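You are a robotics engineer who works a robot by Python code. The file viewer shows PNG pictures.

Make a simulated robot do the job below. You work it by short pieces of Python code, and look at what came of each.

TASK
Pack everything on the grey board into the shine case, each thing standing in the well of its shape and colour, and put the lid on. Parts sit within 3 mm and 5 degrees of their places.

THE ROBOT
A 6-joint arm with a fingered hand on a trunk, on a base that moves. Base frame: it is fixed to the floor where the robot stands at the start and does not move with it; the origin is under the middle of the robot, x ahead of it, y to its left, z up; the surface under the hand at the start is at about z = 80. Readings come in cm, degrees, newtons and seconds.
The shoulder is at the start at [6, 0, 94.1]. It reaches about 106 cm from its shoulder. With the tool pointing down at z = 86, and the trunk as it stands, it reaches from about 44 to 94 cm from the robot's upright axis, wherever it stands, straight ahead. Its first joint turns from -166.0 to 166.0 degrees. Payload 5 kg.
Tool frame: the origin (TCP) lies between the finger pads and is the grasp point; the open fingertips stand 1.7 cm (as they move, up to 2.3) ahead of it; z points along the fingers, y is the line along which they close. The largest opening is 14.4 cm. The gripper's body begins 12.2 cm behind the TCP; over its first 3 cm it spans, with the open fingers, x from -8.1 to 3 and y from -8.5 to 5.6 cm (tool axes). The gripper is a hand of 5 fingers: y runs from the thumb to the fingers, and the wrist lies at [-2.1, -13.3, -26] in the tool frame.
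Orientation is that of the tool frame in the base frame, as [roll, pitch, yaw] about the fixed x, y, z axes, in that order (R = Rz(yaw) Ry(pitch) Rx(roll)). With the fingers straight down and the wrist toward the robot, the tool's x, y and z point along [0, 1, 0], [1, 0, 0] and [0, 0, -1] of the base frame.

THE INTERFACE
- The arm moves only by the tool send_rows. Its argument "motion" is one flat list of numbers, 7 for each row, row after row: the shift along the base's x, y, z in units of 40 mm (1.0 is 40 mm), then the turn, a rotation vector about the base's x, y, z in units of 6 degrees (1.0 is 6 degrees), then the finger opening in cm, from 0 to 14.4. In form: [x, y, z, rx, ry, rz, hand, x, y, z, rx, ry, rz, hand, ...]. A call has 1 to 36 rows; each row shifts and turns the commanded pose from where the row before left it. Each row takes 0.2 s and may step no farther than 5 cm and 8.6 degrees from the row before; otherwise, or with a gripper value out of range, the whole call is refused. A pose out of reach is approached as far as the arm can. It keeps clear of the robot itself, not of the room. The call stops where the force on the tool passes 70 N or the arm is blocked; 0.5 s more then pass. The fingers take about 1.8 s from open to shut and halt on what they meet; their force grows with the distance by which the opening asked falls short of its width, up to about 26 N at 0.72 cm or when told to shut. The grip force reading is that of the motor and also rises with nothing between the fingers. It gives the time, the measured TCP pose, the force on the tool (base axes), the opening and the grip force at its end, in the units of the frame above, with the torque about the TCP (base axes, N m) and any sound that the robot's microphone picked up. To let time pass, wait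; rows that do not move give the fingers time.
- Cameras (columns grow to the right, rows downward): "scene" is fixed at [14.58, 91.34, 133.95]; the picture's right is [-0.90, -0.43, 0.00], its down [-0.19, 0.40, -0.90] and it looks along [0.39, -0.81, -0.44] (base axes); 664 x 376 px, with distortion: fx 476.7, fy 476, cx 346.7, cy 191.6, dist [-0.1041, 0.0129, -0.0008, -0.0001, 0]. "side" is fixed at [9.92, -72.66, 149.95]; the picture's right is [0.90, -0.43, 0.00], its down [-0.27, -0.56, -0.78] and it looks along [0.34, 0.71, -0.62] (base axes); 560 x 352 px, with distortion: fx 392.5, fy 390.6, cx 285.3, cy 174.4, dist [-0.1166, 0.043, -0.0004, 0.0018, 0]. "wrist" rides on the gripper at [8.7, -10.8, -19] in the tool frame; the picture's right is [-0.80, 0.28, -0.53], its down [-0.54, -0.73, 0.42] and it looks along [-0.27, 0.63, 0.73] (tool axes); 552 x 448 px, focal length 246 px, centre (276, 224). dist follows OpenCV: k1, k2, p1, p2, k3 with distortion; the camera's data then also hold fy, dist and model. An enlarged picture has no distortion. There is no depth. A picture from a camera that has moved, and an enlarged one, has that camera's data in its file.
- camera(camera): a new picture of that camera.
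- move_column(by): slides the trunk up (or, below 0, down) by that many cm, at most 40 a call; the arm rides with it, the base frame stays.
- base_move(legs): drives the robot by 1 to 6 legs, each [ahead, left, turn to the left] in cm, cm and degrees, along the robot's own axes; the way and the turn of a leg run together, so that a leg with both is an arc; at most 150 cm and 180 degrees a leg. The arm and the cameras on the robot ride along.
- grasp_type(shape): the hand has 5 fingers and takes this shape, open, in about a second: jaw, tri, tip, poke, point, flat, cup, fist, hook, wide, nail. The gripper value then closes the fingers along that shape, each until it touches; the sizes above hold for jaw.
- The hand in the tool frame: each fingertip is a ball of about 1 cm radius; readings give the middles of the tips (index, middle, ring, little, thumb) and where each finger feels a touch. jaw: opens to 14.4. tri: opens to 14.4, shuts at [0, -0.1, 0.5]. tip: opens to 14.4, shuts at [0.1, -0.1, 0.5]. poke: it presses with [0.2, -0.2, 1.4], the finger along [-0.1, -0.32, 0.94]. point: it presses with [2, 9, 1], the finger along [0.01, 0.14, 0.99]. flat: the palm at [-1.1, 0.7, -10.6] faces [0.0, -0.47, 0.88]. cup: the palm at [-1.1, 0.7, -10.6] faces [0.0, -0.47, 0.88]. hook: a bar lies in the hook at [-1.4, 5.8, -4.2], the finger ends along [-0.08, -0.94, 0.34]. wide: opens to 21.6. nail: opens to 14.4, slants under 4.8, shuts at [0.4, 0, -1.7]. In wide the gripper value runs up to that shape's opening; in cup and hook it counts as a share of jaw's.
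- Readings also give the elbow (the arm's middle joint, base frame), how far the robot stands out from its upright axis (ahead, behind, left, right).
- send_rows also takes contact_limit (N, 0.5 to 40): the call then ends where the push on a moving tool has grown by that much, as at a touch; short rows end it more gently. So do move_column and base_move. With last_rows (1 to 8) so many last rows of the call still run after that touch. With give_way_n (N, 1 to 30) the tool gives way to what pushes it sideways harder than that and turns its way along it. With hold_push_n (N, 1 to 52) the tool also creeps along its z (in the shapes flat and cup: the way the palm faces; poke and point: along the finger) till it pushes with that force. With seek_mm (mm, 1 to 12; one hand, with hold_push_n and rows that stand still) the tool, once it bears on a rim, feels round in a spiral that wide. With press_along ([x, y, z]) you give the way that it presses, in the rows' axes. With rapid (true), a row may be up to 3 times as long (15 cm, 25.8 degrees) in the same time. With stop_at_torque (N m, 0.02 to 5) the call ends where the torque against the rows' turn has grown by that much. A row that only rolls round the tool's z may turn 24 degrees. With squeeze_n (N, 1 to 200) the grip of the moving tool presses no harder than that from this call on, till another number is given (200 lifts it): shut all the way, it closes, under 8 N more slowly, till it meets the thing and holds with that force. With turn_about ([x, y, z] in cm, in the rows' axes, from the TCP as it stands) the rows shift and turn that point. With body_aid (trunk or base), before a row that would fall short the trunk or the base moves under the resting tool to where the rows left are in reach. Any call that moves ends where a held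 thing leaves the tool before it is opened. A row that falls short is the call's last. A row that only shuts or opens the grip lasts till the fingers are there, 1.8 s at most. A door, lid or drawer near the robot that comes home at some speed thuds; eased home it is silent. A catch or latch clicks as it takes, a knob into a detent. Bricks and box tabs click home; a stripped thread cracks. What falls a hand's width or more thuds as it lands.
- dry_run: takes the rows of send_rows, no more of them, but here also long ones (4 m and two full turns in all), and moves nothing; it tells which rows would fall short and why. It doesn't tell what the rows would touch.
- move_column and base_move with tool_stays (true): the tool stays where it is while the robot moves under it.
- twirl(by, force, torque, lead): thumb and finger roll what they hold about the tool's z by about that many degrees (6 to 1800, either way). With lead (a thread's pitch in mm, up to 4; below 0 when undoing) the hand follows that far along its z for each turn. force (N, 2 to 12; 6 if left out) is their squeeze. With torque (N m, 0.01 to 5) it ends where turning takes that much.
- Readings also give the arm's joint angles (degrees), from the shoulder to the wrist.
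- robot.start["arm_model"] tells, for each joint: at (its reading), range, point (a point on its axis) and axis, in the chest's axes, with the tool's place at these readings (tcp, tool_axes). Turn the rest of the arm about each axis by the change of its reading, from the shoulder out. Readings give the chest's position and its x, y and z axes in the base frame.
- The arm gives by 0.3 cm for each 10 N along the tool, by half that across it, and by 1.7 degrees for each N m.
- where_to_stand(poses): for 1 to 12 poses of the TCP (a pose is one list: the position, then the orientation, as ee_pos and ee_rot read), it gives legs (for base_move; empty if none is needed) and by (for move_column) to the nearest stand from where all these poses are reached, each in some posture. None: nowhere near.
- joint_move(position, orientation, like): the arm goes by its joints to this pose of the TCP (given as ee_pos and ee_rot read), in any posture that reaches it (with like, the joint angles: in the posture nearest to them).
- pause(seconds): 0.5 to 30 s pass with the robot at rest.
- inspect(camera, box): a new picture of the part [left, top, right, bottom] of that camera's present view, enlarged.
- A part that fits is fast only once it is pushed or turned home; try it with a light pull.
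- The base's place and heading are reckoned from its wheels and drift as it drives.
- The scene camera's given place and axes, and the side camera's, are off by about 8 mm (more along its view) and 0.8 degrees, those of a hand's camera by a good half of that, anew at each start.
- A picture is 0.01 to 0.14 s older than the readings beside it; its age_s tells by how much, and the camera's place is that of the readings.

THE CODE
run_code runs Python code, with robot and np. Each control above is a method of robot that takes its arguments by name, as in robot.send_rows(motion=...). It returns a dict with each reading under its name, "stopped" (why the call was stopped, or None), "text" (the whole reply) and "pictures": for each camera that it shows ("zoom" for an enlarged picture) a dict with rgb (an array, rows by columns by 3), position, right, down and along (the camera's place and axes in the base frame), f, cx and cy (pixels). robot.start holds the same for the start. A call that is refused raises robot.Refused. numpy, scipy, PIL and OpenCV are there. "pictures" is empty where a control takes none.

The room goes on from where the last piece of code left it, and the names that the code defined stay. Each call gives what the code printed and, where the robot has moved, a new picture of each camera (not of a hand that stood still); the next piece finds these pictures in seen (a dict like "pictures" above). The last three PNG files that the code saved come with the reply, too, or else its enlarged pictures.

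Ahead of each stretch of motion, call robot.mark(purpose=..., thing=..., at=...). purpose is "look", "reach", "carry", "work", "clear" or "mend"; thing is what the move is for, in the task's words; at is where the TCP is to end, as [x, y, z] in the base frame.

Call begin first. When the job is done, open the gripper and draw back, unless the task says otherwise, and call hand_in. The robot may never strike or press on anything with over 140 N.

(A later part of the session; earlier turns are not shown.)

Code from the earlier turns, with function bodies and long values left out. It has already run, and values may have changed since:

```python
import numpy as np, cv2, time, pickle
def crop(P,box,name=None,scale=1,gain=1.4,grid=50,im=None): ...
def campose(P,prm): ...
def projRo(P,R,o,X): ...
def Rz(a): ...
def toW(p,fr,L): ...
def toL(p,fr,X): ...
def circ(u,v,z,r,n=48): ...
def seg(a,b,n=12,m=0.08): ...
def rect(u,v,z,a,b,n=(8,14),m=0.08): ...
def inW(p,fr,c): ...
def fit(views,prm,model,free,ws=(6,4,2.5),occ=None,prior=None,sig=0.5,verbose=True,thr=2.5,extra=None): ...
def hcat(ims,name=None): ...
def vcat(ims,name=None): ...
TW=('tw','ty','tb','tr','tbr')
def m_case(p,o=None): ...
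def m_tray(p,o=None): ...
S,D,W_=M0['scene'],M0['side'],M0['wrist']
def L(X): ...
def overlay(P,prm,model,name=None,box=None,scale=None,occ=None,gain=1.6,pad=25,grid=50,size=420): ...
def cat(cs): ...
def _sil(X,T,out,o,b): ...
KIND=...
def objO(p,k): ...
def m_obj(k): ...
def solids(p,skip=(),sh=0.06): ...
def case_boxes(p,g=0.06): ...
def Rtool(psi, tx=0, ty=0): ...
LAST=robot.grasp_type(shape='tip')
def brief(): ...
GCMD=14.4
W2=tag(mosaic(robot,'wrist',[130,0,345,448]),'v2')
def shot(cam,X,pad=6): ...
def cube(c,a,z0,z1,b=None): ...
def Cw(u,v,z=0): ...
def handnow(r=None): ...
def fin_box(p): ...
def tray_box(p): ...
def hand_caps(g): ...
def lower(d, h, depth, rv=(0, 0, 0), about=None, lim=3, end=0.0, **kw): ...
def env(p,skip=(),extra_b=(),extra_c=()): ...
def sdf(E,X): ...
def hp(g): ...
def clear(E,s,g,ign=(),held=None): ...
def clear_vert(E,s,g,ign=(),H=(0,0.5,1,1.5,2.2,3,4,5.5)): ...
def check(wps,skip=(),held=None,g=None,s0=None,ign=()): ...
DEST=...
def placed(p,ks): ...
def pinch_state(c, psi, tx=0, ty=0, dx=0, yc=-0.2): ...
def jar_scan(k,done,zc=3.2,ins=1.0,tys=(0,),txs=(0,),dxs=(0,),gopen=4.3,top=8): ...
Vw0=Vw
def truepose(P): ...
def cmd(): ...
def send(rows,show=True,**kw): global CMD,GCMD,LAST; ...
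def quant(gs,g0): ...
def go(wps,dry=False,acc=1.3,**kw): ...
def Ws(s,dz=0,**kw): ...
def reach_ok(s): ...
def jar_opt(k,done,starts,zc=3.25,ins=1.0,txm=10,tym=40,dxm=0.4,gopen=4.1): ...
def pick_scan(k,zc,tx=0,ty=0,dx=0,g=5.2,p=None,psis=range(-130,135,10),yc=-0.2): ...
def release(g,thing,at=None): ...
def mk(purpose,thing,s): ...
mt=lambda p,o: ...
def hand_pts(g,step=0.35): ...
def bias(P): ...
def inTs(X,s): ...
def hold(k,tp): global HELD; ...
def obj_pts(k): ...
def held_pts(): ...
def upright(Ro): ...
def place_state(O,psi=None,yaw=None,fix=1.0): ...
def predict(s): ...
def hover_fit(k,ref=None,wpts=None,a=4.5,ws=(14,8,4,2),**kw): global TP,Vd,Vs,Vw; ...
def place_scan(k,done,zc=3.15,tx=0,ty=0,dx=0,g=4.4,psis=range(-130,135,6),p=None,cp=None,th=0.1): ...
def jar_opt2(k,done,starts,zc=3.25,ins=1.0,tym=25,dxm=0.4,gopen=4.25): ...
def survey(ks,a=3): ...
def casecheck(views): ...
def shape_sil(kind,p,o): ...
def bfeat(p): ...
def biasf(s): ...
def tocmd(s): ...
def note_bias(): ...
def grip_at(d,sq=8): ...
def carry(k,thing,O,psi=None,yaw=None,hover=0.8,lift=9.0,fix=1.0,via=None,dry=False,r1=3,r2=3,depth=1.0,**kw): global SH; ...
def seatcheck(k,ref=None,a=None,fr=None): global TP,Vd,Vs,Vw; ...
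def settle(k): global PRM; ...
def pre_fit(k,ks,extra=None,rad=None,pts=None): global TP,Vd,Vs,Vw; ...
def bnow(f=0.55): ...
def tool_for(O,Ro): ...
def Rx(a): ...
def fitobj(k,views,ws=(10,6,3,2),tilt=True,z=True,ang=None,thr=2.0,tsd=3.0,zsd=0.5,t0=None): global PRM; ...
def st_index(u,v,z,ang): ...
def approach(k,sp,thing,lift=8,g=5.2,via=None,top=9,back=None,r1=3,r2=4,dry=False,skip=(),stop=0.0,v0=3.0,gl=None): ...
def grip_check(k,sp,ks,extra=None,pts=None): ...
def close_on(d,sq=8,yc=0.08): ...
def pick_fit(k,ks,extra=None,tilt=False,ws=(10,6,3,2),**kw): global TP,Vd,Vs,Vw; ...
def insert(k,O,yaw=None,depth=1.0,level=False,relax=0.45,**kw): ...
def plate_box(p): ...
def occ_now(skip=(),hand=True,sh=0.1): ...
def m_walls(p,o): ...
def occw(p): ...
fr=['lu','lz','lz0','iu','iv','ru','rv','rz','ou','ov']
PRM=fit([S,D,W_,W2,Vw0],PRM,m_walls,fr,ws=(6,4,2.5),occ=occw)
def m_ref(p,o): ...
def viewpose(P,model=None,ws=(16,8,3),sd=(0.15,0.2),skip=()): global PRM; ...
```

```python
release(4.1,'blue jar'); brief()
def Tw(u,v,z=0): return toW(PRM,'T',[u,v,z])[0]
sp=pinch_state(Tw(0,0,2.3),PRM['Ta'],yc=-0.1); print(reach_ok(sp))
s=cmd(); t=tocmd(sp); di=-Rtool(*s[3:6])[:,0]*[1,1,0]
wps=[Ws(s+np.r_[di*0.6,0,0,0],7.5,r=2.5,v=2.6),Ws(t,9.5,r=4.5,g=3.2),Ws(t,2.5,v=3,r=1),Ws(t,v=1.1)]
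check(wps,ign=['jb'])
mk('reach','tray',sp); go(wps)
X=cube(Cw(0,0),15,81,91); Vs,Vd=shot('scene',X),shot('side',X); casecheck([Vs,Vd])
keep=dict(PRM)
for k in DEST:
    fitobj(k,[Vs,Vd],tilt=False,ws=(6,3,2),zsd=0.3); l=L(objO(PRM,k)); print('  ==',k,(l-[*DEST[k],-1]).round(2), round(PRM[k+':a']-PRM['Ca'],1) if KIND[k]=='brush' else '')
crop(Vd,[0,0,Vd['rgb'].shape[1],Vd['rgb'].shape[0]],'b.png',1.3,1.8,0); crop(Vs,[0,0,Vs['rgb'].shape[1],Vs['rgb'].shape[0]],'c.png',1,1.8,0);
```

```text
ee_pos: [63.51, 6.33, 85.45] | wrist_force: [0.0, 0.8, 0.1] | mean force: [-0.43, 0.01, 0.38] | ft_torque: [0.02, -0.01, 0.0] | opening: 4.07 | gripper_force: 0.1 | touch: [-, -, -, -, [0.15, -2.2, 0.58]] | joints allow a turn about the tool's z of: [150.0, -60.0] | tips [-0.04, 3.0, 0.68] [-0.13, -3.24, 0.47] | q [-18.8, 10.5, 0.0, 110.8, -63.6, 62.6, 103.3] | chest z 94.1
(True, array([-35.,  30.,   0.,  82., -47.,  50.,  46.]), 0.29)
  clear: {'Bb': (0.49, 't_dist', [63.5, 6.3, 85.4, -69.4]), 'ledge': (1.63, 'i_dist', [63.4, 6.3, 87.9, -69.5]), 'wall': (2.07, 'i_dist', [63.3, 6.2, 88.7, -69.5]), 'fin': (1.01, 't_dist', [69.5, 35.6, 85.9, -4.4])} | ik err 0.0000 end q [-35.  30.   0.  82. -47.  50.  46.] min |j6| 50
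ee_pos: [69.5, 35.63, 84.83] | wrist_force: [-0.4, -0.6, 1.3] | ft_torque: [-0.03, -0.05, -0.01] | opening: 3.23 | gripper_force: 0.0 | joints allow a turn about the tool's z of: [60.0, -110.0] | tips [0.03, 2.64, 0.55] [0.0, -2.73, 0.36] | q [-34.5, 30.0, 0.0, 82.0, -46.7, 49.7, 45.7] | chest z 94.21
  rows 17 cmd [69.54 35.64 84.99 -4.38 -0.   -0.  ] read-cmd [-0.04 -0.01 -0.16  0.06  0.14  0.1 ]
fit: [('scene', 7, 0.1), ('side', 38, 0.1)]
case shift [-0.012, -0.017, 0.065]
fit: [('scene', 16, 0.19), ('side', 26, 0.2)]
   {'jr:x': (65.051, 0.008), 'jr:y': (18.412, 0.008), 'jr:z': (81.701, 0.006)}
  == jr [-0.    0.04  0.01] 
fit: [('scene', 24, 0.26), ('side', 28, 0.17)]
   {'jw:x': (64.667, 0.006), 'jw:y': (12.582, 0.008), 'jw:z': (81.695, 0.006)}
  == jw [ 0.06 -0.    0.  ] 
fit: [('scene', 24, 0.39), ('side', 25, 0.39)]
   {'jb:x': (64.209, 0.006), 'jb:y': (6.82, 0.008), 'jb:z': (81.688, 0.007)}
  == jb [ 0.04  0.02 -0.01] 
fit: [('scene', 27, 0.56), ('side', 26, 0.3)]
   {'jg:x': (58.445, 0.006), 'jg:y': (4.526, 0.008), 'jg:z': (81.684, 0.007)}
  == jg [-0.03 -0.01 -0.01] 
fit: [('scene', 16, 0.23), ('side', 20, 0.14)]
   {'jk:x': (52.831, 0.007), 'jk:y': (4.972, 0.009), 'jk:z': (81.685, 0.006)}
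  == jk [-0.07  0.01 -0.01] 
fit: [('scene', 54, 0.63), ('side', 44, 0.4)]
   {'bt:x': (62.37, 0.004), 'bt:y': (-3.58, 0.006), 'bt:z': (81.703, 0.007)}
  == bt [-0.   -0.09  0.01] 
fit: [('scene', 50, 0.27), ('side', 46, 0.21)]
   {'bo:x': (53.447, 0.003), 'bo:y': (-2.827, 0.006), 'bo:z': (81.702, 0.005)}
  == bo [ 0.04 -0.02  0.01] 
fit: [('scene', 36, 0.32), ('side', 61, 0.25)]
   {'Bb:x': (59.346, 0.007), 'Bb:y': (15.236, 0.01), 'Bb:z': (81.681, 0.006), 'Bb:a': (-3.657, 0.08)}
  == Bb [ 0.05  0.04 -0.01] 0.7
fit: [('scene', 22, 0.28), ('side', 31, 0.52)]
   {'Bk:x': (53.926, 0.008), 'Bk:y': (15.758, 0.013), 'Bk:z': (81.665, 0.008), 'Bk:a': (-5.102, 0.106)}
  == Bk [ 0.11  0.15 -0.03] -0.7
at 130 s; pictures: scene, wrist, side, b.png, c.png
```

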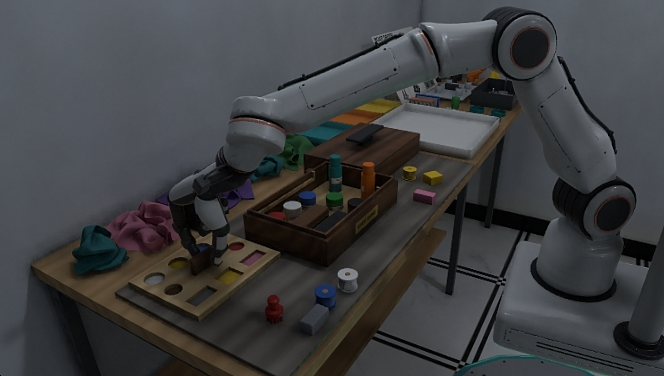

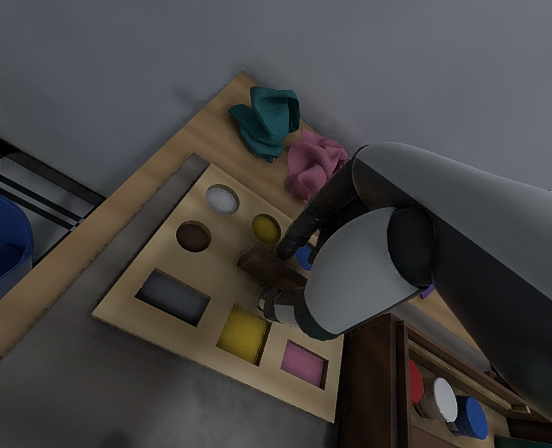

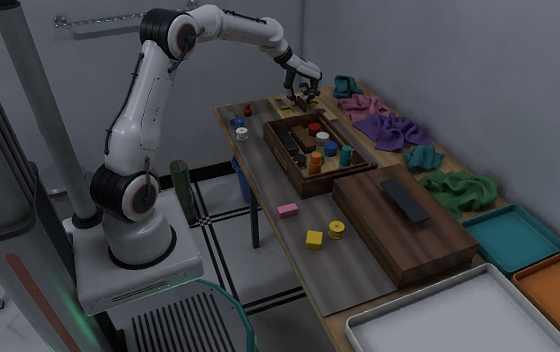

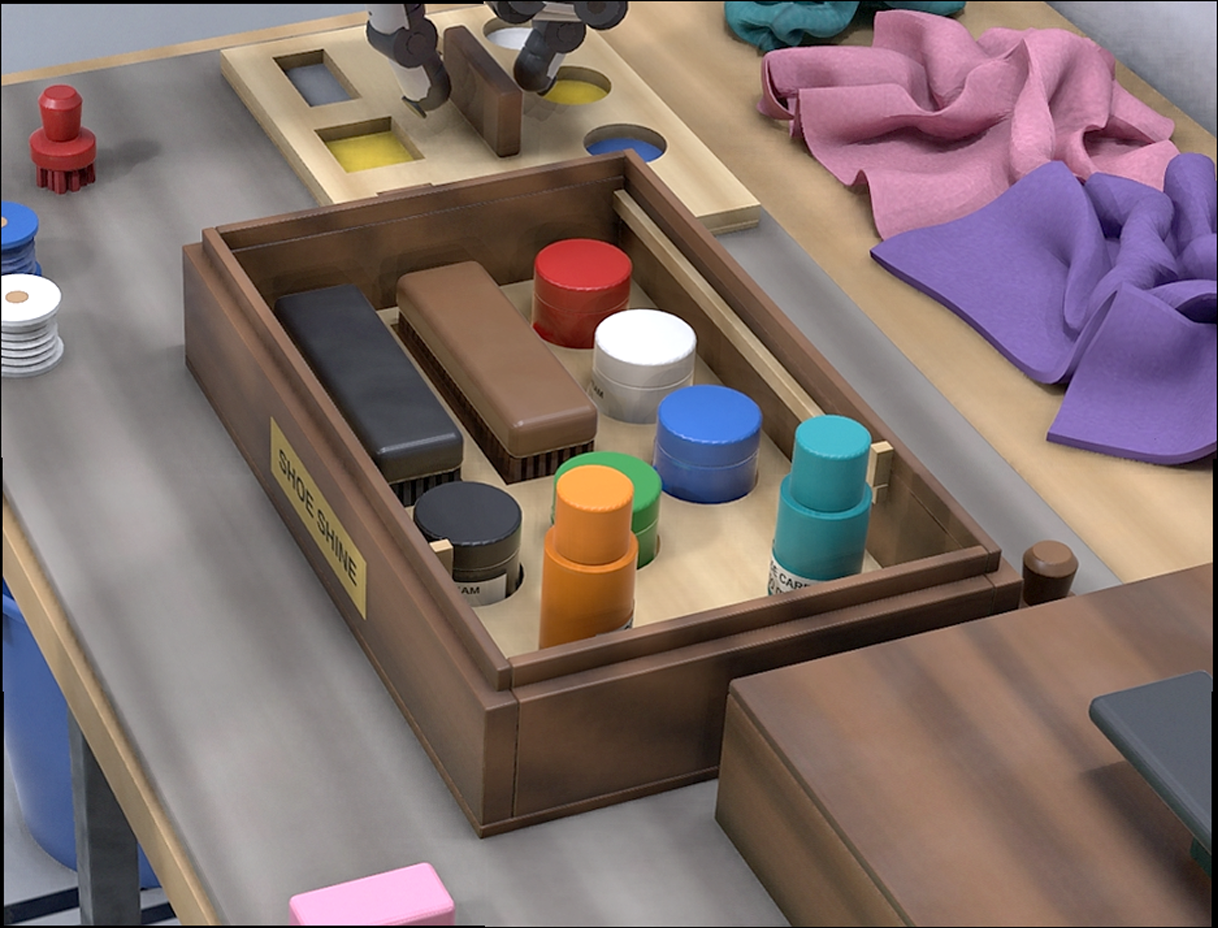

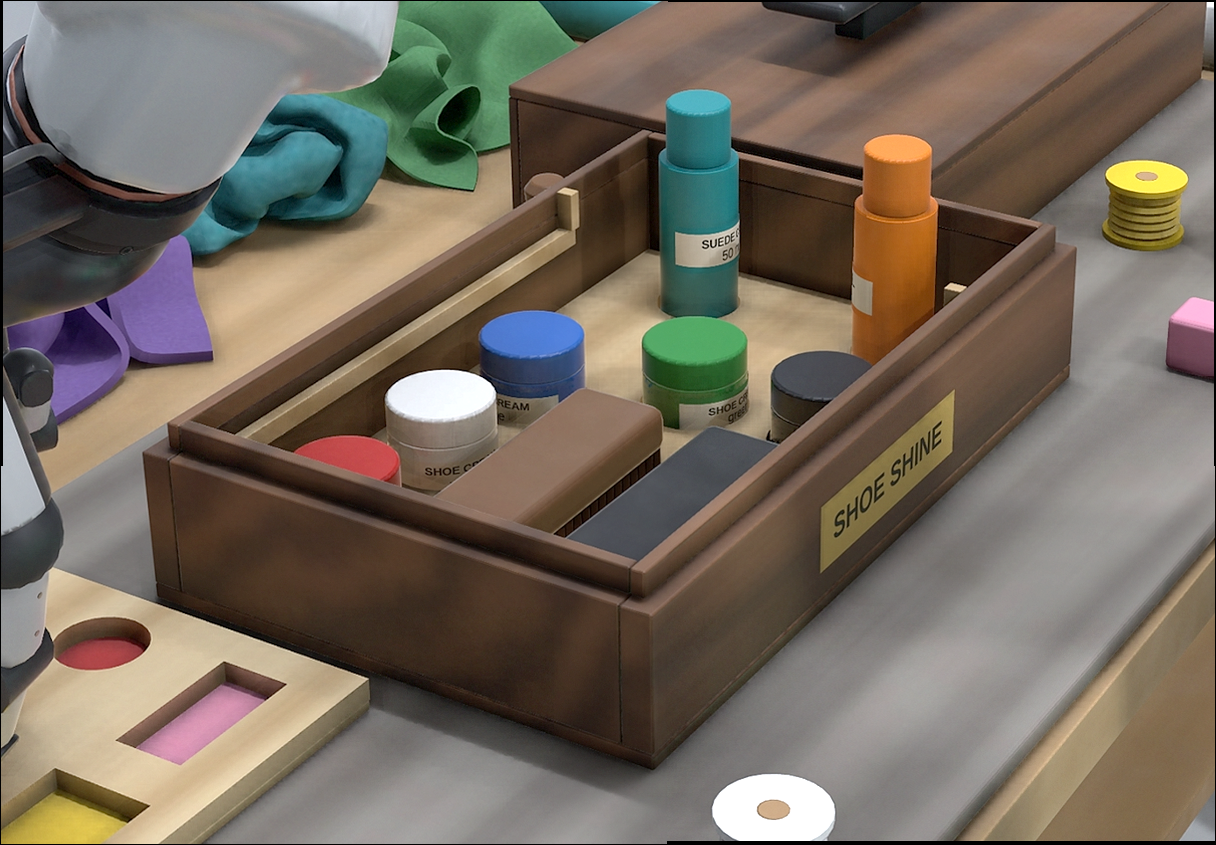

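```python
_ss1=shape_sil if '_ss1' not in globals() else _ss1
def tray_local(p):
    return cat([circ(p[k+'u'],p[k+'v'],0,p[k+'r']) for k in TW]+[rect(p[k+'_u'],p[k+'_v'],0,p[k+'_a'],p[k+'_b'],(8,10),0.12) for k in 'gyp']+[rect(0,0,0,p['T_a'],p['T_b'],(30,36),0.03)])
def shape_sil(kind,p,o):
    return tray_local(p) if kind=='tray' else _ss1(kind,p,o)
class KD(dict):
    # the tray is looked up by name but left out of the lists of loose parts
    def __missing__(s,k):
        if k=='Tr': return 'tray'
        raise KeyError(k)
KIND=KD(KIND)
PRM.update({'Tr:x':PRM['Tx'],'Tr:y':PRM['Ty'],'Tr:z':PRM['Tz'],'Tr:a':PRM['Ta'],'Tr:tx':0.,'Tr:ty':0.})
def syncT(): PRM.update(Tx=PRM['Tr:x'],Ty=PRM['Tr:y'],Tz=PRM['Tr:z'],Ta=PRM['Tr:a'])
def fit_tray(views,ws=(10,6,3,2),tilt=True):
    global PRM
    syncT(); h=handnow(); fr=['Tr:x','Tr:y','Tr:z','Tr:a']+(['Tr:tx','Tr:ty'] if tilt else [])
    def oc(p):
        B,C=solids(p,sh=-0.1); return B+case_boxes(p)+[fin_box(p)],C,h
    PRM=fit(views,PRM,m_obj('Tr'),fr,ws=ws,occ=oc); syncT(); print('  ',{q:(round(PRM[q],3),round(float(PRM['_sd'][q]),3)) for q in fr})
Vw=shot('wrist',m_tray(PRM)[0]); viewpose(Vw,m_tray); TP=truepose(Vw); note_bias(); d=sp[:3]-TP[:3]; print((TP-cmd()).round(2),d)
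close_on(d*[1,1,0],yc=0.0,sq=18)
X=cube(Tw(0,0),12,81,86); Vw=shot('wrist',np.vstack([m_tray(PRM)[0],cube(Cw(0,8),9,86,88)])); Vs,Vd=shot('scene',X),shot('side',X)
o0=objO(PRM,'Tr'); fit_tray([Vs,Vd]); print('moved',objO(PRM,'Tr')-o0)
viewpose(Vw,m_tray); TP=truepose(Vw); hold('Tr',TP); print(HELD['t'],(TP-cmd()).round(2))
```

```text
fit: [('v42', 346, 0.16)]
  view corr [-0.179, 0.08, -0.063, -0.082, -0.044, -0.042]
[-0.24  0.14 -0.07  0.02  0.09  0.03] [ 0.15 -0.07  0.12]
ee_pos: [69.73, 35.46, 84.88] | wrist_force: [-0.1, 0.2, -0.4] | ft_torque: [0.0, -0.01, -0.02] | opening: 0.94 | gripper_force: 17.9 | touch: [[0.1, 0.58, 0.47], -, -, -, [-0.04, -0.72, 0.36]] | joints allow a turn about the tool's z of: [60.0, -110.0] | tips [0.17, 1.16, 0.56] [-0.08, -1.63, 0.33] | q [-34.3, 30.0, 0.0, 81.9, -46.6, 49.6, 45.6] | chest z 94.2
fit: [('scene', 410, 0.07), ('side', 252, 0.09)]
   {'Tr:x': (69.299, 0.002), 'Tr:y': (35.589, 0.002), 'Tr:z': (82.391, 0.002), 'Tr:a': (-2.577, 0.014), 'Tr:tx': (0.003, 0.01), 'Tr:ty': (0.631, 0.011)}
moved [-0.06 -0.12  0.1 ]
fit: [('v43', 239, 0.61)]
  view corr [-0.099, 0.135, 0.013, -0.075, 0.097, 0.111]
[-0.05 -0.34  2.45] [-0.04  0.06 -0.16  0.03  0.28 -0.07]
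at 132 s; pictures: scene, wrist, side, 1236_zoom.png, 1237_zoom.png, 1238_zoom.png
```

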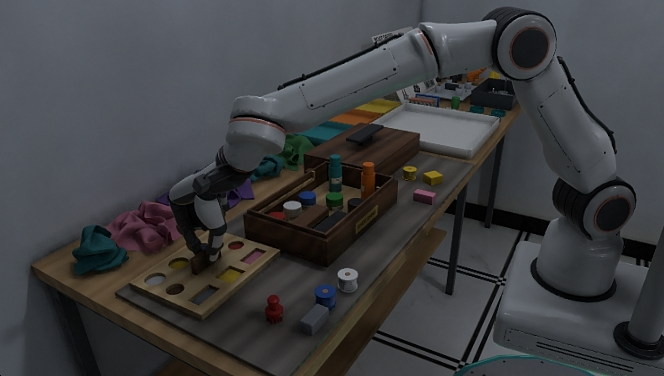

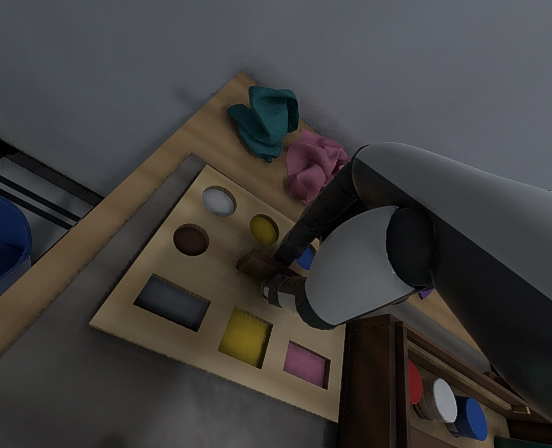

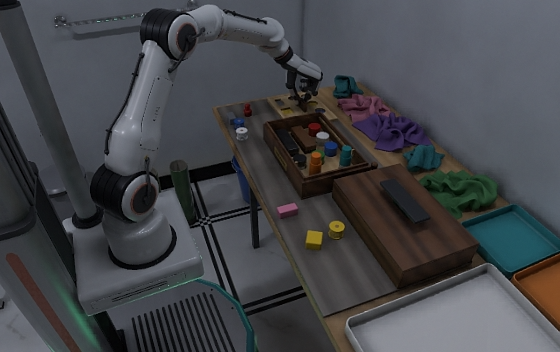

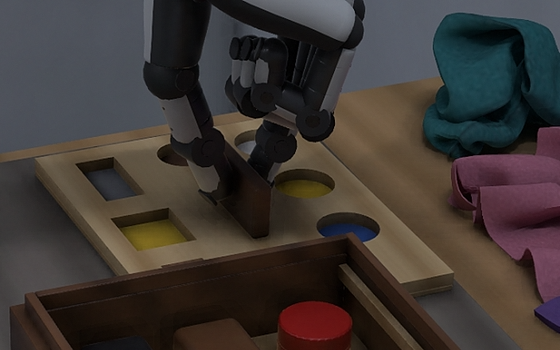

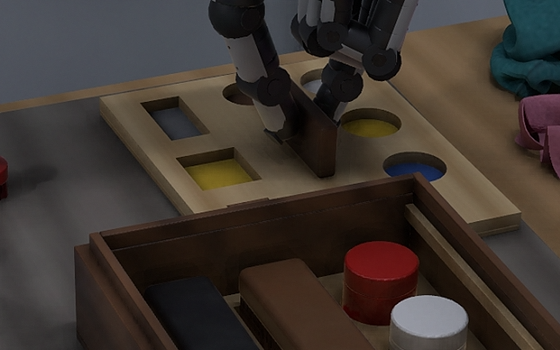

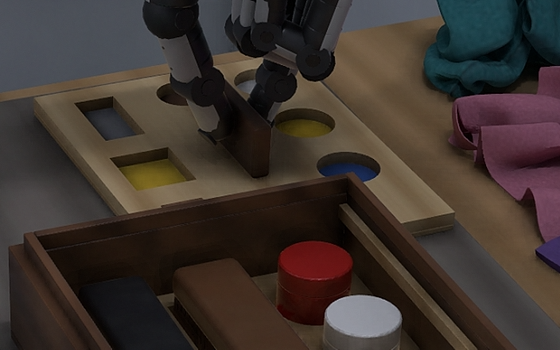

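```python
s=cmd(); dv=Rz(PRM['Ca'])@np.array([0,0.4,0])
mk('carry','tray',np.r_[Cw(0,3.38,7.2)])
go([Ws(s+np.r_[dv,0,0,0],8.3,v=2.2)],acc=0.8)
def tray_meas(ref=m_ref):
    global Vw,Vs,Vd,TP
    predict(cmd()+biasf(cmd())); syncT(); c=objO(PRM,'Tr'); X=cube(c,12,c[2]-2,c[2]+1)
    Vs,Vd=shot('scene',X),shot('side',X); Vw=shot('wrist',np.vstack([X,cube(Cw(0,0),10,86,88,15)]))
    return Vs,Vd
tray_meas(); hcat([overlay(P,PRM,m_obj('Tr'),size=800) for P in(Vs,Vd)],'a.png');
```

```text
ee_pos: [69.76, 36.03, 93.21] | wrist_force: [0.4, -0.1, -2.6] | ft_torque: [-0.02, 0.0, 0.0] | opening: 0.94 | gripper_force: 17.6 | touch: [[0.08, 0.52, 0.45], -, -, -, [0.04, -0.66, 0.36]] | joints allow a turn about the tool's z of: [50.0, -100.0] | tips [0.19, 1.02, 0.54] [-0.08, -1.63, 0.33] | q [-34.6, 27.8, 0.0, 73.4, -44.9, 60.8, 35.0] | chest z 94.2
  rows 7 cmd [69.72 35.96 93.29 -4.38 -0.   -0.  ] read-cmd [ 0.04  0.07 -0.08  0.    0.21 -0.03]
at 134 s; pictures: scene, wrist, side, a.png
```

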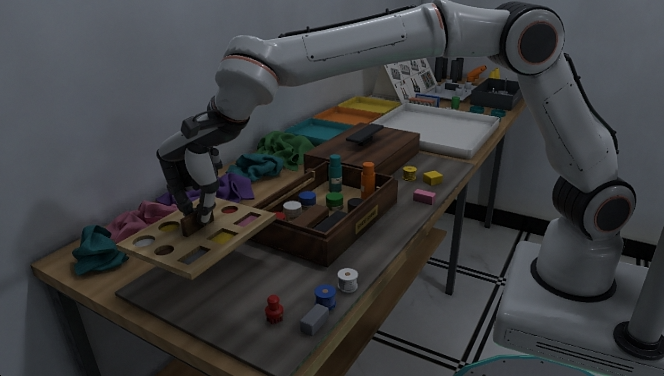

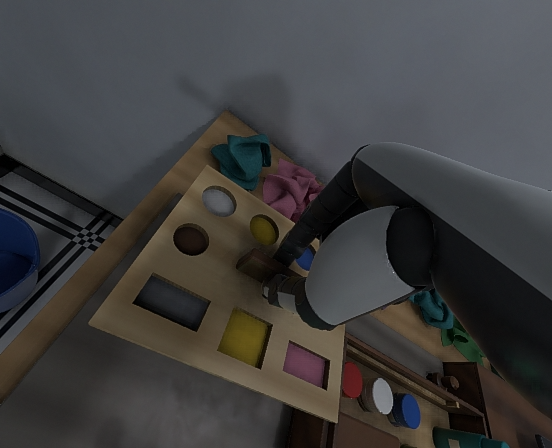

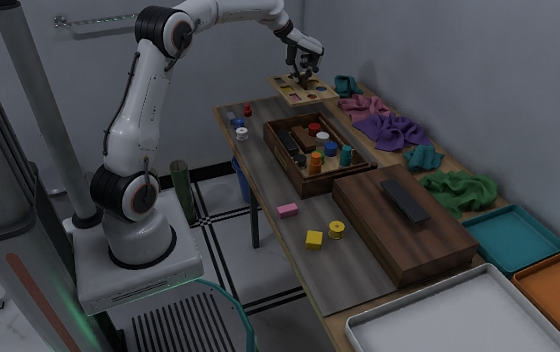

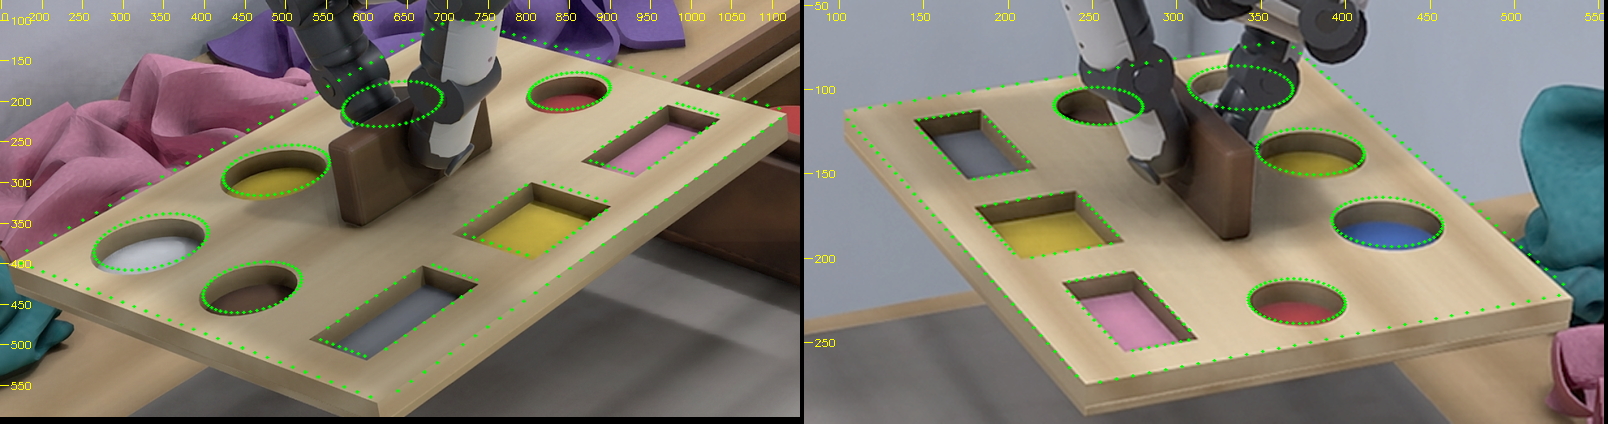

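```python
fit_tray([Vs,Vd],ws=(12,6,3,2))
def viewpose_tr(P):
    global PRM
    v=P['vid']; fr=[v+'_%d'%i for i in range(6)]
    for k in fr: PRM[k]=0.
    h=handnow(); PRM=fit([P],PRM,m_obj('Tr'),fr,ws=(20,10,4,2),occ=lambda p:(case_boxes(p)+[fin_box(p)],solids(p,sh=-0.1)[1],h),prior={k:(0,(0.15,0.2)[i//3]) for i,k in enumerate(fr)})
viewpose_tr(Vw); TP=truepose(Vw); print('true-cmd',(TP-cmd()).round(2)); hold('Tr',TP); print(HELD['t'])
trp=np.vstack([rect(0,0,z,8.88,11,(20,24),0.0)[0] for z in(0,-1.2)])
held=trp@HELD['R'].T+HELD['t']
s=cmd(); SH=tocmd(place_state(Cw(0,3.38,7.05),yaw=PRM['Ca'])); print(s,SH)
top=SH.copy(); top[2]=s[2]
wps=[Ws(top+np.r_[Rz(PRM['Ca'])@[0,0.3,0],0,0,0],r=1.5,v=3.2),Ws(SH,v=1.0)]
check(wps,skip=['T'],held=held,g=0.7)
go(wps,acc=0.7)
tray_meas(); fit_tray([Vs,Vd],ws=(12,6,3,2)); viewpose_tr(Vw); TP=truepose(Vw); print('true-cmd',(TP-cmd()).round(2)); note_bias()
print('tray in case frame',L(objO(PRM,'Tr')),'yaw',PRM['Tr:a']-PRM['Ca'])
pc=fit([Vs,Vd],PRM,m_walls,['Cx','Cy','Ca'],ws=(4,2),occ=lambda p:(occw(p)[0]+[tray_box(p)],solids(p)[1],handnow())); print('case shift',[round(pc[k]-PRM[k],3) for k in('Cx','Cy','Ca')])
hcat([overlay(P,PRM,m_obj('Tr'),size=800,pad=70) for P in(Vs,Vd)],'a.png');
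```

```text
fit: [('scene', 417, 0.1), ('side', 370, 0.17)]
   {'Tr:x': (69.376, 0.002), 'Tr:y': (36.115, 0.002), 'Tr:z': (90.742, 0.002), 'Tr:a': (-2.719, 0.013), 'Tr:tx': (0.197, 0.009), 'Tr:ty': (0.973, 0.01)}
fit: [('v44', 353, 0.16)]
true-cmd [-0.18  0.17 -0.02  0.04  0.07 -0.02]
[-0.02 -0.16  2.54]
[69.72 35.96 93.29 -4.38 -0.   -0.  ] [59.11 11.41 92.26 -5.99 -0.92 -0.14]
  clear: {'wall': (1.35, 'held', [59.2, 11.8, 93.0, -6.0]), 'ledge': (0.56, 'held', [59.1, 11.4, 92.3, -6.0])} | ik err 0.0000 end q [-15.  -4.   0. 116. -34.  40.  26.] min |j6| 40
ee_pos: [59.13, 11.42, 92.16] | wrist_force: [0.8, -0.3, -2.2] | ft_torque: [0.05, -0.03, -0.01] | opening: 0.94 | gripper_force: 18.2 | touch: [[0.1, 0.47, 0.49], -, -, -, [0.03, -0.68, 0.42]] | joints allow a turn about the tool's z of: [140.0, -10.0] | tips [0.19, 1.02, 0.54] [-0.08, -1.63, 0.33] | q [-15.2, -4.6, 0.0, 116.5, -33.3, 39.8, 25.7] | chest z 94.05
  rows 13 cmd [59.11 11.41 92.26 -5.99 -0.91 -0.14] read-cmd [ 0.02  0.01 -0.1   0.3  -0.03 -0.09]
fit: [('scene', 400, 0.09), ('side', 355, 0.1)]
   {'Tr:x': (58.997, 0.002), 'Tr:y': (11.437, 0.002), 'Tr:z': (89.658, 0.001), 'Tr:a': (-3.982, 0.013), 'Tr:tx': (-0.002, 0.009), 'Tr:ty': (0.21, 0.01)}
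fit: [('v45', 351, 0.16)]
true-cmd [ 0.02  0.05 -0.07  0.27  0.02 -0.13]
tray in case frame [-0.01  3.43  6.96] yaw 0.37812527789580885
fit: [('scene', 62, 0.28), ('side', 54, 0.25)]
case shift [0.004, -0.017, 0.004]
at 138 s; pictures: scene, wrist, side, a.png
```

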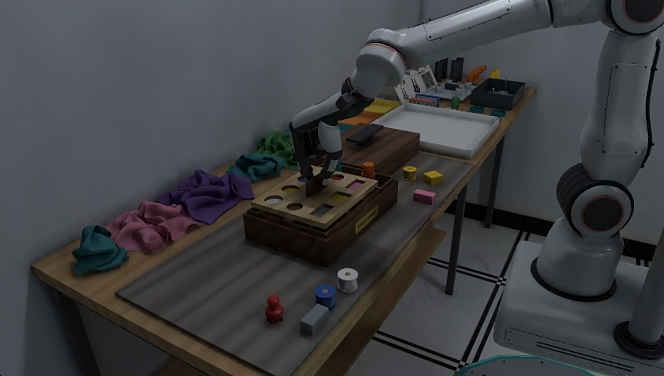

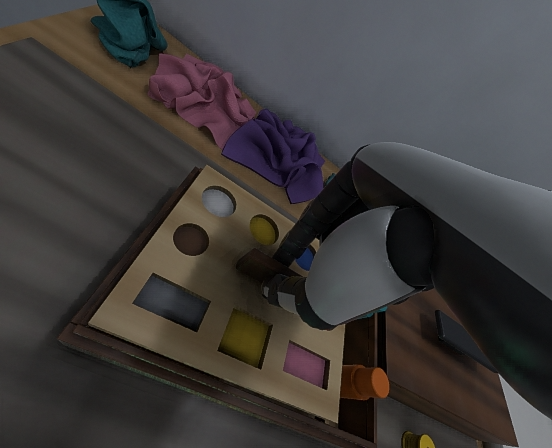

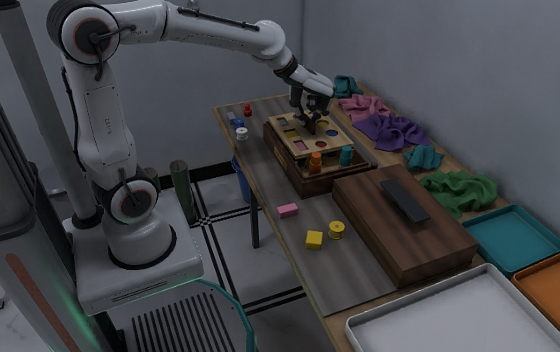

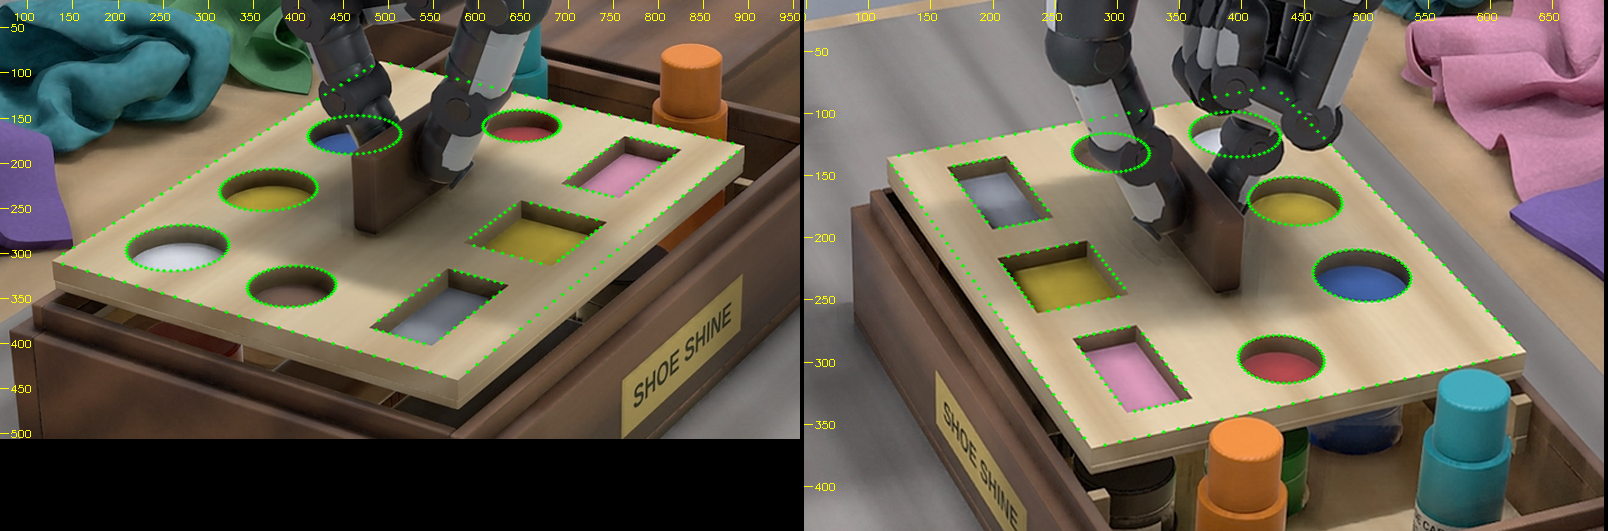

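```python
import inspect as _i
print({k:round(float(v),3) for k,v in PRM.items() if isinstance(v,(int,float,np.floating)) and not (k[-2]=='_' and k[-1].isdigit())})
print(KIND); print(cmd(),TP,GCMD)
```

```text
{'scene0': 0.591, 'scene1': -0.329, 'scene2': 1.057, 'scene3': -0.009, 'scene4': -0.061, 'scene5': -0.406, 'side0': 0.665, 'side1': 0.296, 'side2': -1.414, 'side3': 0.079, 'side4': 0.359, 'side5': -0.393, 'wrist0': -0.284, 'wrist1': 0.607, 'wrist2': 0.171, 'wrist3': 0.168, 'wrist4': -0.409, 'wrist5': 0.092, 'Cx': 58.746, 'Cy': 8.02, 'Cz': 82.693, 'Ca': -4.36, 'Tx': 58.997, 'Ty': 11.437, 'Tz': 89.658, 'Ta': -3.982, 'cru': 5.5, 'crv': 10.8, 'crr': 2.103, 'cwu': 5.5, 'cwv': 5.0, 'cwr': 2.105, 'cbu': 5.5, 'cbv': -0.8, 'cbr': 2.102, 'cgu': 0.0, 'cgv': -3.5, 'cgr': 2.103, 'cku': -5.6, 'ckv': -3.5, 'ckr': 2.103, 'ctu': 4.5, 'ctv': -11.2, 'ctr': 1.704, 'cou': -4.5, 'cov': -11.2, 'cor': 1.708, 'twu': 5.5, 'twv': 7.8, 'twr': 1.907, 'tyu': 5.5, 'tyv': 2.0, 'tyr': 1.905, 'tbu': 5.5, 'tbv': -4.0, 'tbr': 1.904, 'tru': 0.0, 'trv': -8.2, 'trr': 1.607, 'tbru': 0.0, 'tbrv': 8.2, 'tbrr': 1.608, 'br_u': 0.0, 'br_v': 7.2, 'br_a': 2.014, 'br_b': 6.11, 'bk_u': -5.5, 'bk_v': 7.2, 'bk_a': 2.014, 'bk_b': 6.112, 'g_u': -5.5, 'g_v': 6.8, 'g_a': 1.316, 'g_b': 2.618, 'y_u': -5.5, 'y_v': 0.0, 'y_a': 1.915, 'y_b': 2.114, 'p_u': -5.5, 'p_v': -6.8, 'p_a': 1.316, 'p_b': 2.615, 'T_a': 8.877, 'T_b': 10.999, 'zb': 81.093, 'jar.r': 1.982, 'jar.h': 3.783, 'bottle.r': 1.588, 'bottle.h1': 7.4, 'bottle.rc': 1.288, 'bottle.h': 9.775, 'spool.r': 1.795, 'spool.h': 2.8, 'spool.rh': 0.492, 'dauber.r': 1.495, 'dauber.h0': 1.3, 'dauber.h1': 2.1, 'dauber.rk': 0.978, 'dauber.hk': 4.0, 'dauber.rt': 0.697, 'dauber.h': 4.4, 'eraser.a': 1.162, 'eraser.b': 2.468, 'eraser.h': 2.366, 'sponge.a': 1.778, 'sponge.b': 1.938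, 'sponge.h': 2.383, 'brush.a': 1.849, 'brush.b': 5.963, 'brush.h0': 2.054, 'brush.h': 3.588, 'jr:x': 65.051, 'jr:y': 18.412, 'jw:x': 64.667, 'jw:y': 12.582, 'jb:x': 64.209, 'jb:y': 6.82, 'jg:x': 58.445, 'jg:y': 4.526, 'jk:x': 52.831, 'jk:y': 4.972, 'bo:x': 53.447, 'bo:y': -2.827, 'bt:x': 62.37, 'bt:y': -3.58, 'sw:x': 43.871, 'sw:y': 28.052, 'sb:x': 45.167, 'sb:y': 34.045, 'sy:x': 49.31, 'sy:y': -21.299, 'dr:x': 50.824, 'dr:y': 40.967, 'db:x': 70.846, 'db:y': -6.034, 'ep:x': 41.711, 'ep:y': -10.193, 'ep:a': 85.468, 'ey:x': 43.021, 'ey:y': -21.704, 'ey:a': -35.431, 'Bb:x': 59.346, 'Bb:y': 15.236, 'Bb:a': -3.657, 'Bk:x': 53.926, 'Bk:y': 15.758, 'Bk:a': -5.102, 'eg:x': 44.245, 'eg:y': 39.421, 'eg:a': -4.008, 'Ld:x': 64.161, 'Ld:y': -25.668, 'Ld:a': -4.372, 'lid.a': 10.171, 'lid.b': 15.69, 'lid.h': 6.156, 'lid.ha': 2.128, 'lid.hb': 7.421, 'lid.h2': 9.53, 'lid.h1': 8.641, 'lid.hu': 0.0, 'lid.hv': 0.0, 'fin.a': 0.577, 'fin.b': 3.475, 'fin.h': 3.38, 'jg:z': 81.684, 'jg:tx': 0.0, 'jg:ty': 0.0, 'jr:z': 81.701, 'jr:tx': 0.0, 'jr:ty': 0.0, 'jr:a': -4.36, 'brush.rr': 0.43, 'brush.in': 0.0, 'Bb:z': 81.681, 'Bb:tx': 0.0, 'Bb:ty': 0.0, 'Bk:z': 81.665, 'Bk:tx': 0.0, 'Bk:ty': 0.0, 'jk:tx': 0.0, 'jk:ty': 0.0, 'jk:z': 81.685, 'jk:a': -4.36, 'bt:tx': 0.0, 'bt:ty': 0.0, 'bt:z': 81.703, 'bt:a': -4.36, 'jw:tx': 0.0, 'jw:ty': 0.0, 'jw:z': 81.695, 'jw:a': -4.36, 'bo:tx': 0.0, 'bo:ty': 0.0, 'bo:z': 81.702, 'bo:a': -4.36, 'jb:tx': 0.0, 'jb:ty': 0.0, 'lu': 8.503, 'lz': 3.569, 'lz0': 2.819, 'iu': 9.003, 'iv': 14.501, 'ru': 9.538, 'rv': 15.043, 'rz': 5.192, 'ou': 10.2, 'ov': 15.689, 'oz': 4.2, 'jb:z': 81.688, 'jb:a': -4.36, 'Tr:x': 58.997, 'Tr:y': 11.437, 'Tr:z': 89.658, 'Tr:a': -3.982, 'Tr:tx': -0.002, 'Tr:ty': 0.21}
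{'jr': 'jar', 'jw': 'jar', 'jb': 'jar', 'jg': 'jar', 'jk': 'jar', 'bo': 'bottle', 'bt': 'bottle', 'sw': 'spool', 'sb': 'spool', 'sy': 'spool', 'dr': 'dauber', 'db': 'dauber', 'eg': 'eraser', 'ep': 'eraser', 'ey': 'sponge', 'Bb': 'brush', 'Bk': 'brush', 'Ld': 'lid'}
[59.11 11.41 92.26 -5.99 -0.91 -0.14] [59.13 11.46 92.19 -5.71 -0.9  -0.27] 0.0
at 138 s; pictures: none, as the robot has not moved
```

```python
mk('carry','tray',cmd()-np.array([0,0,2.2,0,0,0]))
insert('Tr',Cw(0,3.38,6.4),yaw=PRM['Ca'],depth=1.6,relax=0.2,end=-0.06)
syncT(); print(LAST['text'])
c=objO(PRM,'Tr'); X=cube(c,12,c[2]-2,c[2]+1); Vs,Vd=shot('scene',X),shot('side',X)
fit_tray([Vs,Vd]); print('case frame',L(objO(PRM,'Tr')),'yaw',PRM['Tr:a']-PRM['Ca'])
hcat([overlay(P,PRM,m_obj('Tr'),occ=occ_now(),size=900,gain=2.0) for P in (Vs,Vd)],'a.png')
```

```text
correction [ 0.01 -0.04] [ 0.    0.   -0.38]
ee_pos: [59.12, 11.34, 90.06] | wrist_force: [0.2, -0.6, -2.4] | ft_torque: [0.02, 0.01, -0.01] | opening: 0.94 | gripper_force: 17.9 | touch: [[0.14, 0.55, 0.54], -, -, -, [0.04, -0.68, 0.37]] | joints allow a turn about the tool's z of: [210.0, -10.0] | tips [0.19, 1.02, 0.54] [-0.08, -1.63, 0.33] | q [-15.3, -3.6, 0.0, 118.5, -35.0, 36.8, 29.7] | chest z 94.05
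  moved [-0.01 -0.08 -2.1  -0.5   0.03 -0.03] foot at -1.54
clock: 140.4
ee_pos: [59.12, 11.34, 90.06]
ee_rot: [179.0, 0.3, 83.9]
wrist_force: [0.2, -0.6, -2.4]
ft_torque: [0.02, 0.01, -0.01]
opening: 0.94
gripper_force: 17.9
shape: tip
fingertips: [[0.19, 1.02, 0.54], [-1.18, -0.28, -8.26], [-3.63, -0.59, -9.32], [-5.17, -0.79, -10.02], [-0.08, -1.63, 0.33]]
touch: [[0.14, 0.55, 0.54], -, -, -, [0.04, -0.68, 0.37]]
joint angles: [-15.3, -3.6, 0.0, 118.5, -35.0, 36.8, 29.7]
elbow: [7.55, 0.39, 129.58]
joints allow a turn about the tool's z of: [210.0, -10.0]
trunk travel left (down, up): [-35.0, 24.0]
robot x, y, heading: [-0.46, -0.05, -0.3]
stands out: [65.0, 31.9, 31.9, 31.9]
chest position: [0.08, 0.07, 94.05]
chest axes: [[1.0, 0.0, -0.0008], [0.0, 1.0, -0.0007], [0.0008, 0.0007, 1.0]]
fit: [('scene', 340, 0.08), ('side', 302, 0.08)]
   {'Tr:x': (58.932, 0.002), 'Tr:y': (11.356, 0.002), 'Tr:z': (87.516, 0.001), 'Tr:a': (-4.379, 0.014), 'Tr:tx': (0.0, 0.011), 'Tr:ty': (0.179, 0.012)}
case frame [-0.07  3.34  4.82] yaw -0.018597667029596643
at 140 s; pictures: scene, wrist, side, a.png
```

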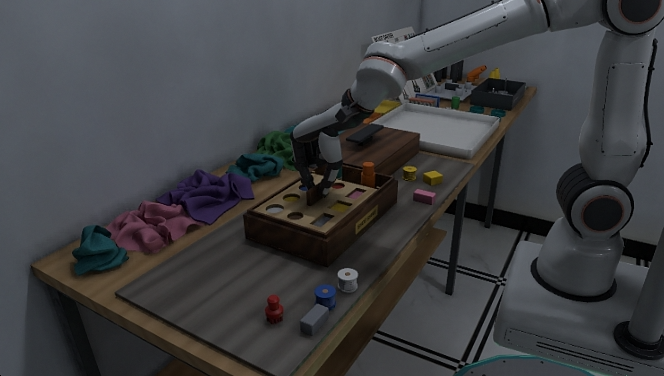

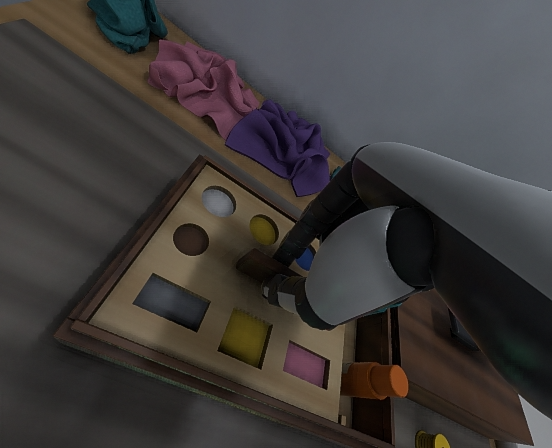

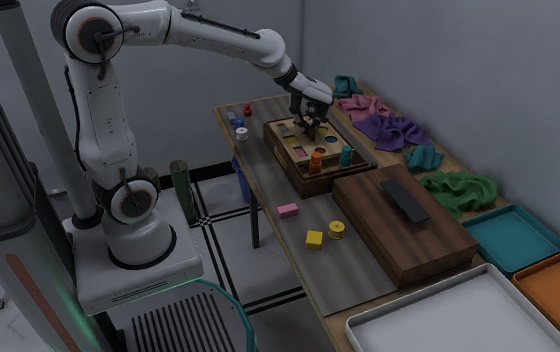

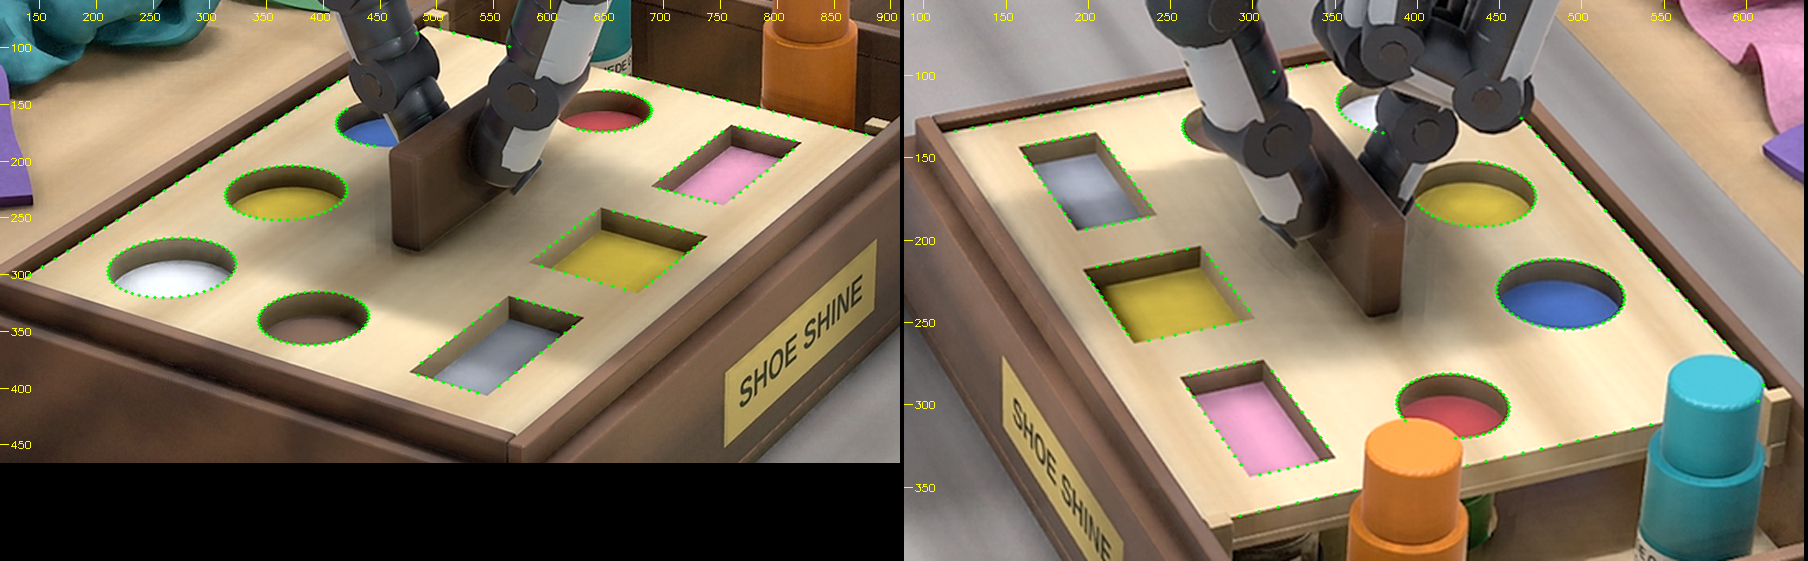

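```python
ims=[]
for cam,ks in (('scene',['sw','sb','dr','eg']),('side',['sy','ey','ep'])):
    for k in ks:
        c=objO(PRM,k); P=shot(cam,cube(c,2.6,c[2],c[2]+4.5)); R,o=campose(P,PRM); uv=projRo(P,R,o,cube(c,2.2,c[2],c[2]+4.5))
        box=[int(max(0,uv[:,0].min())),int(max(0,uv[:,1].min())),int(min(P['rgb'].shape[1],uv[:,0].max())),int(min(P['rgb'].shape[0],uv[:,1].max()))]
        ims.append(crop(P,box,None,420/max(box[2]-box[0],box[3]-box[1]),2.3,0))
vcat([hcat(ims[:4]),hcat(ims[4:])],'a.png')
```

```text
at 140 s; pictures: a.png
```

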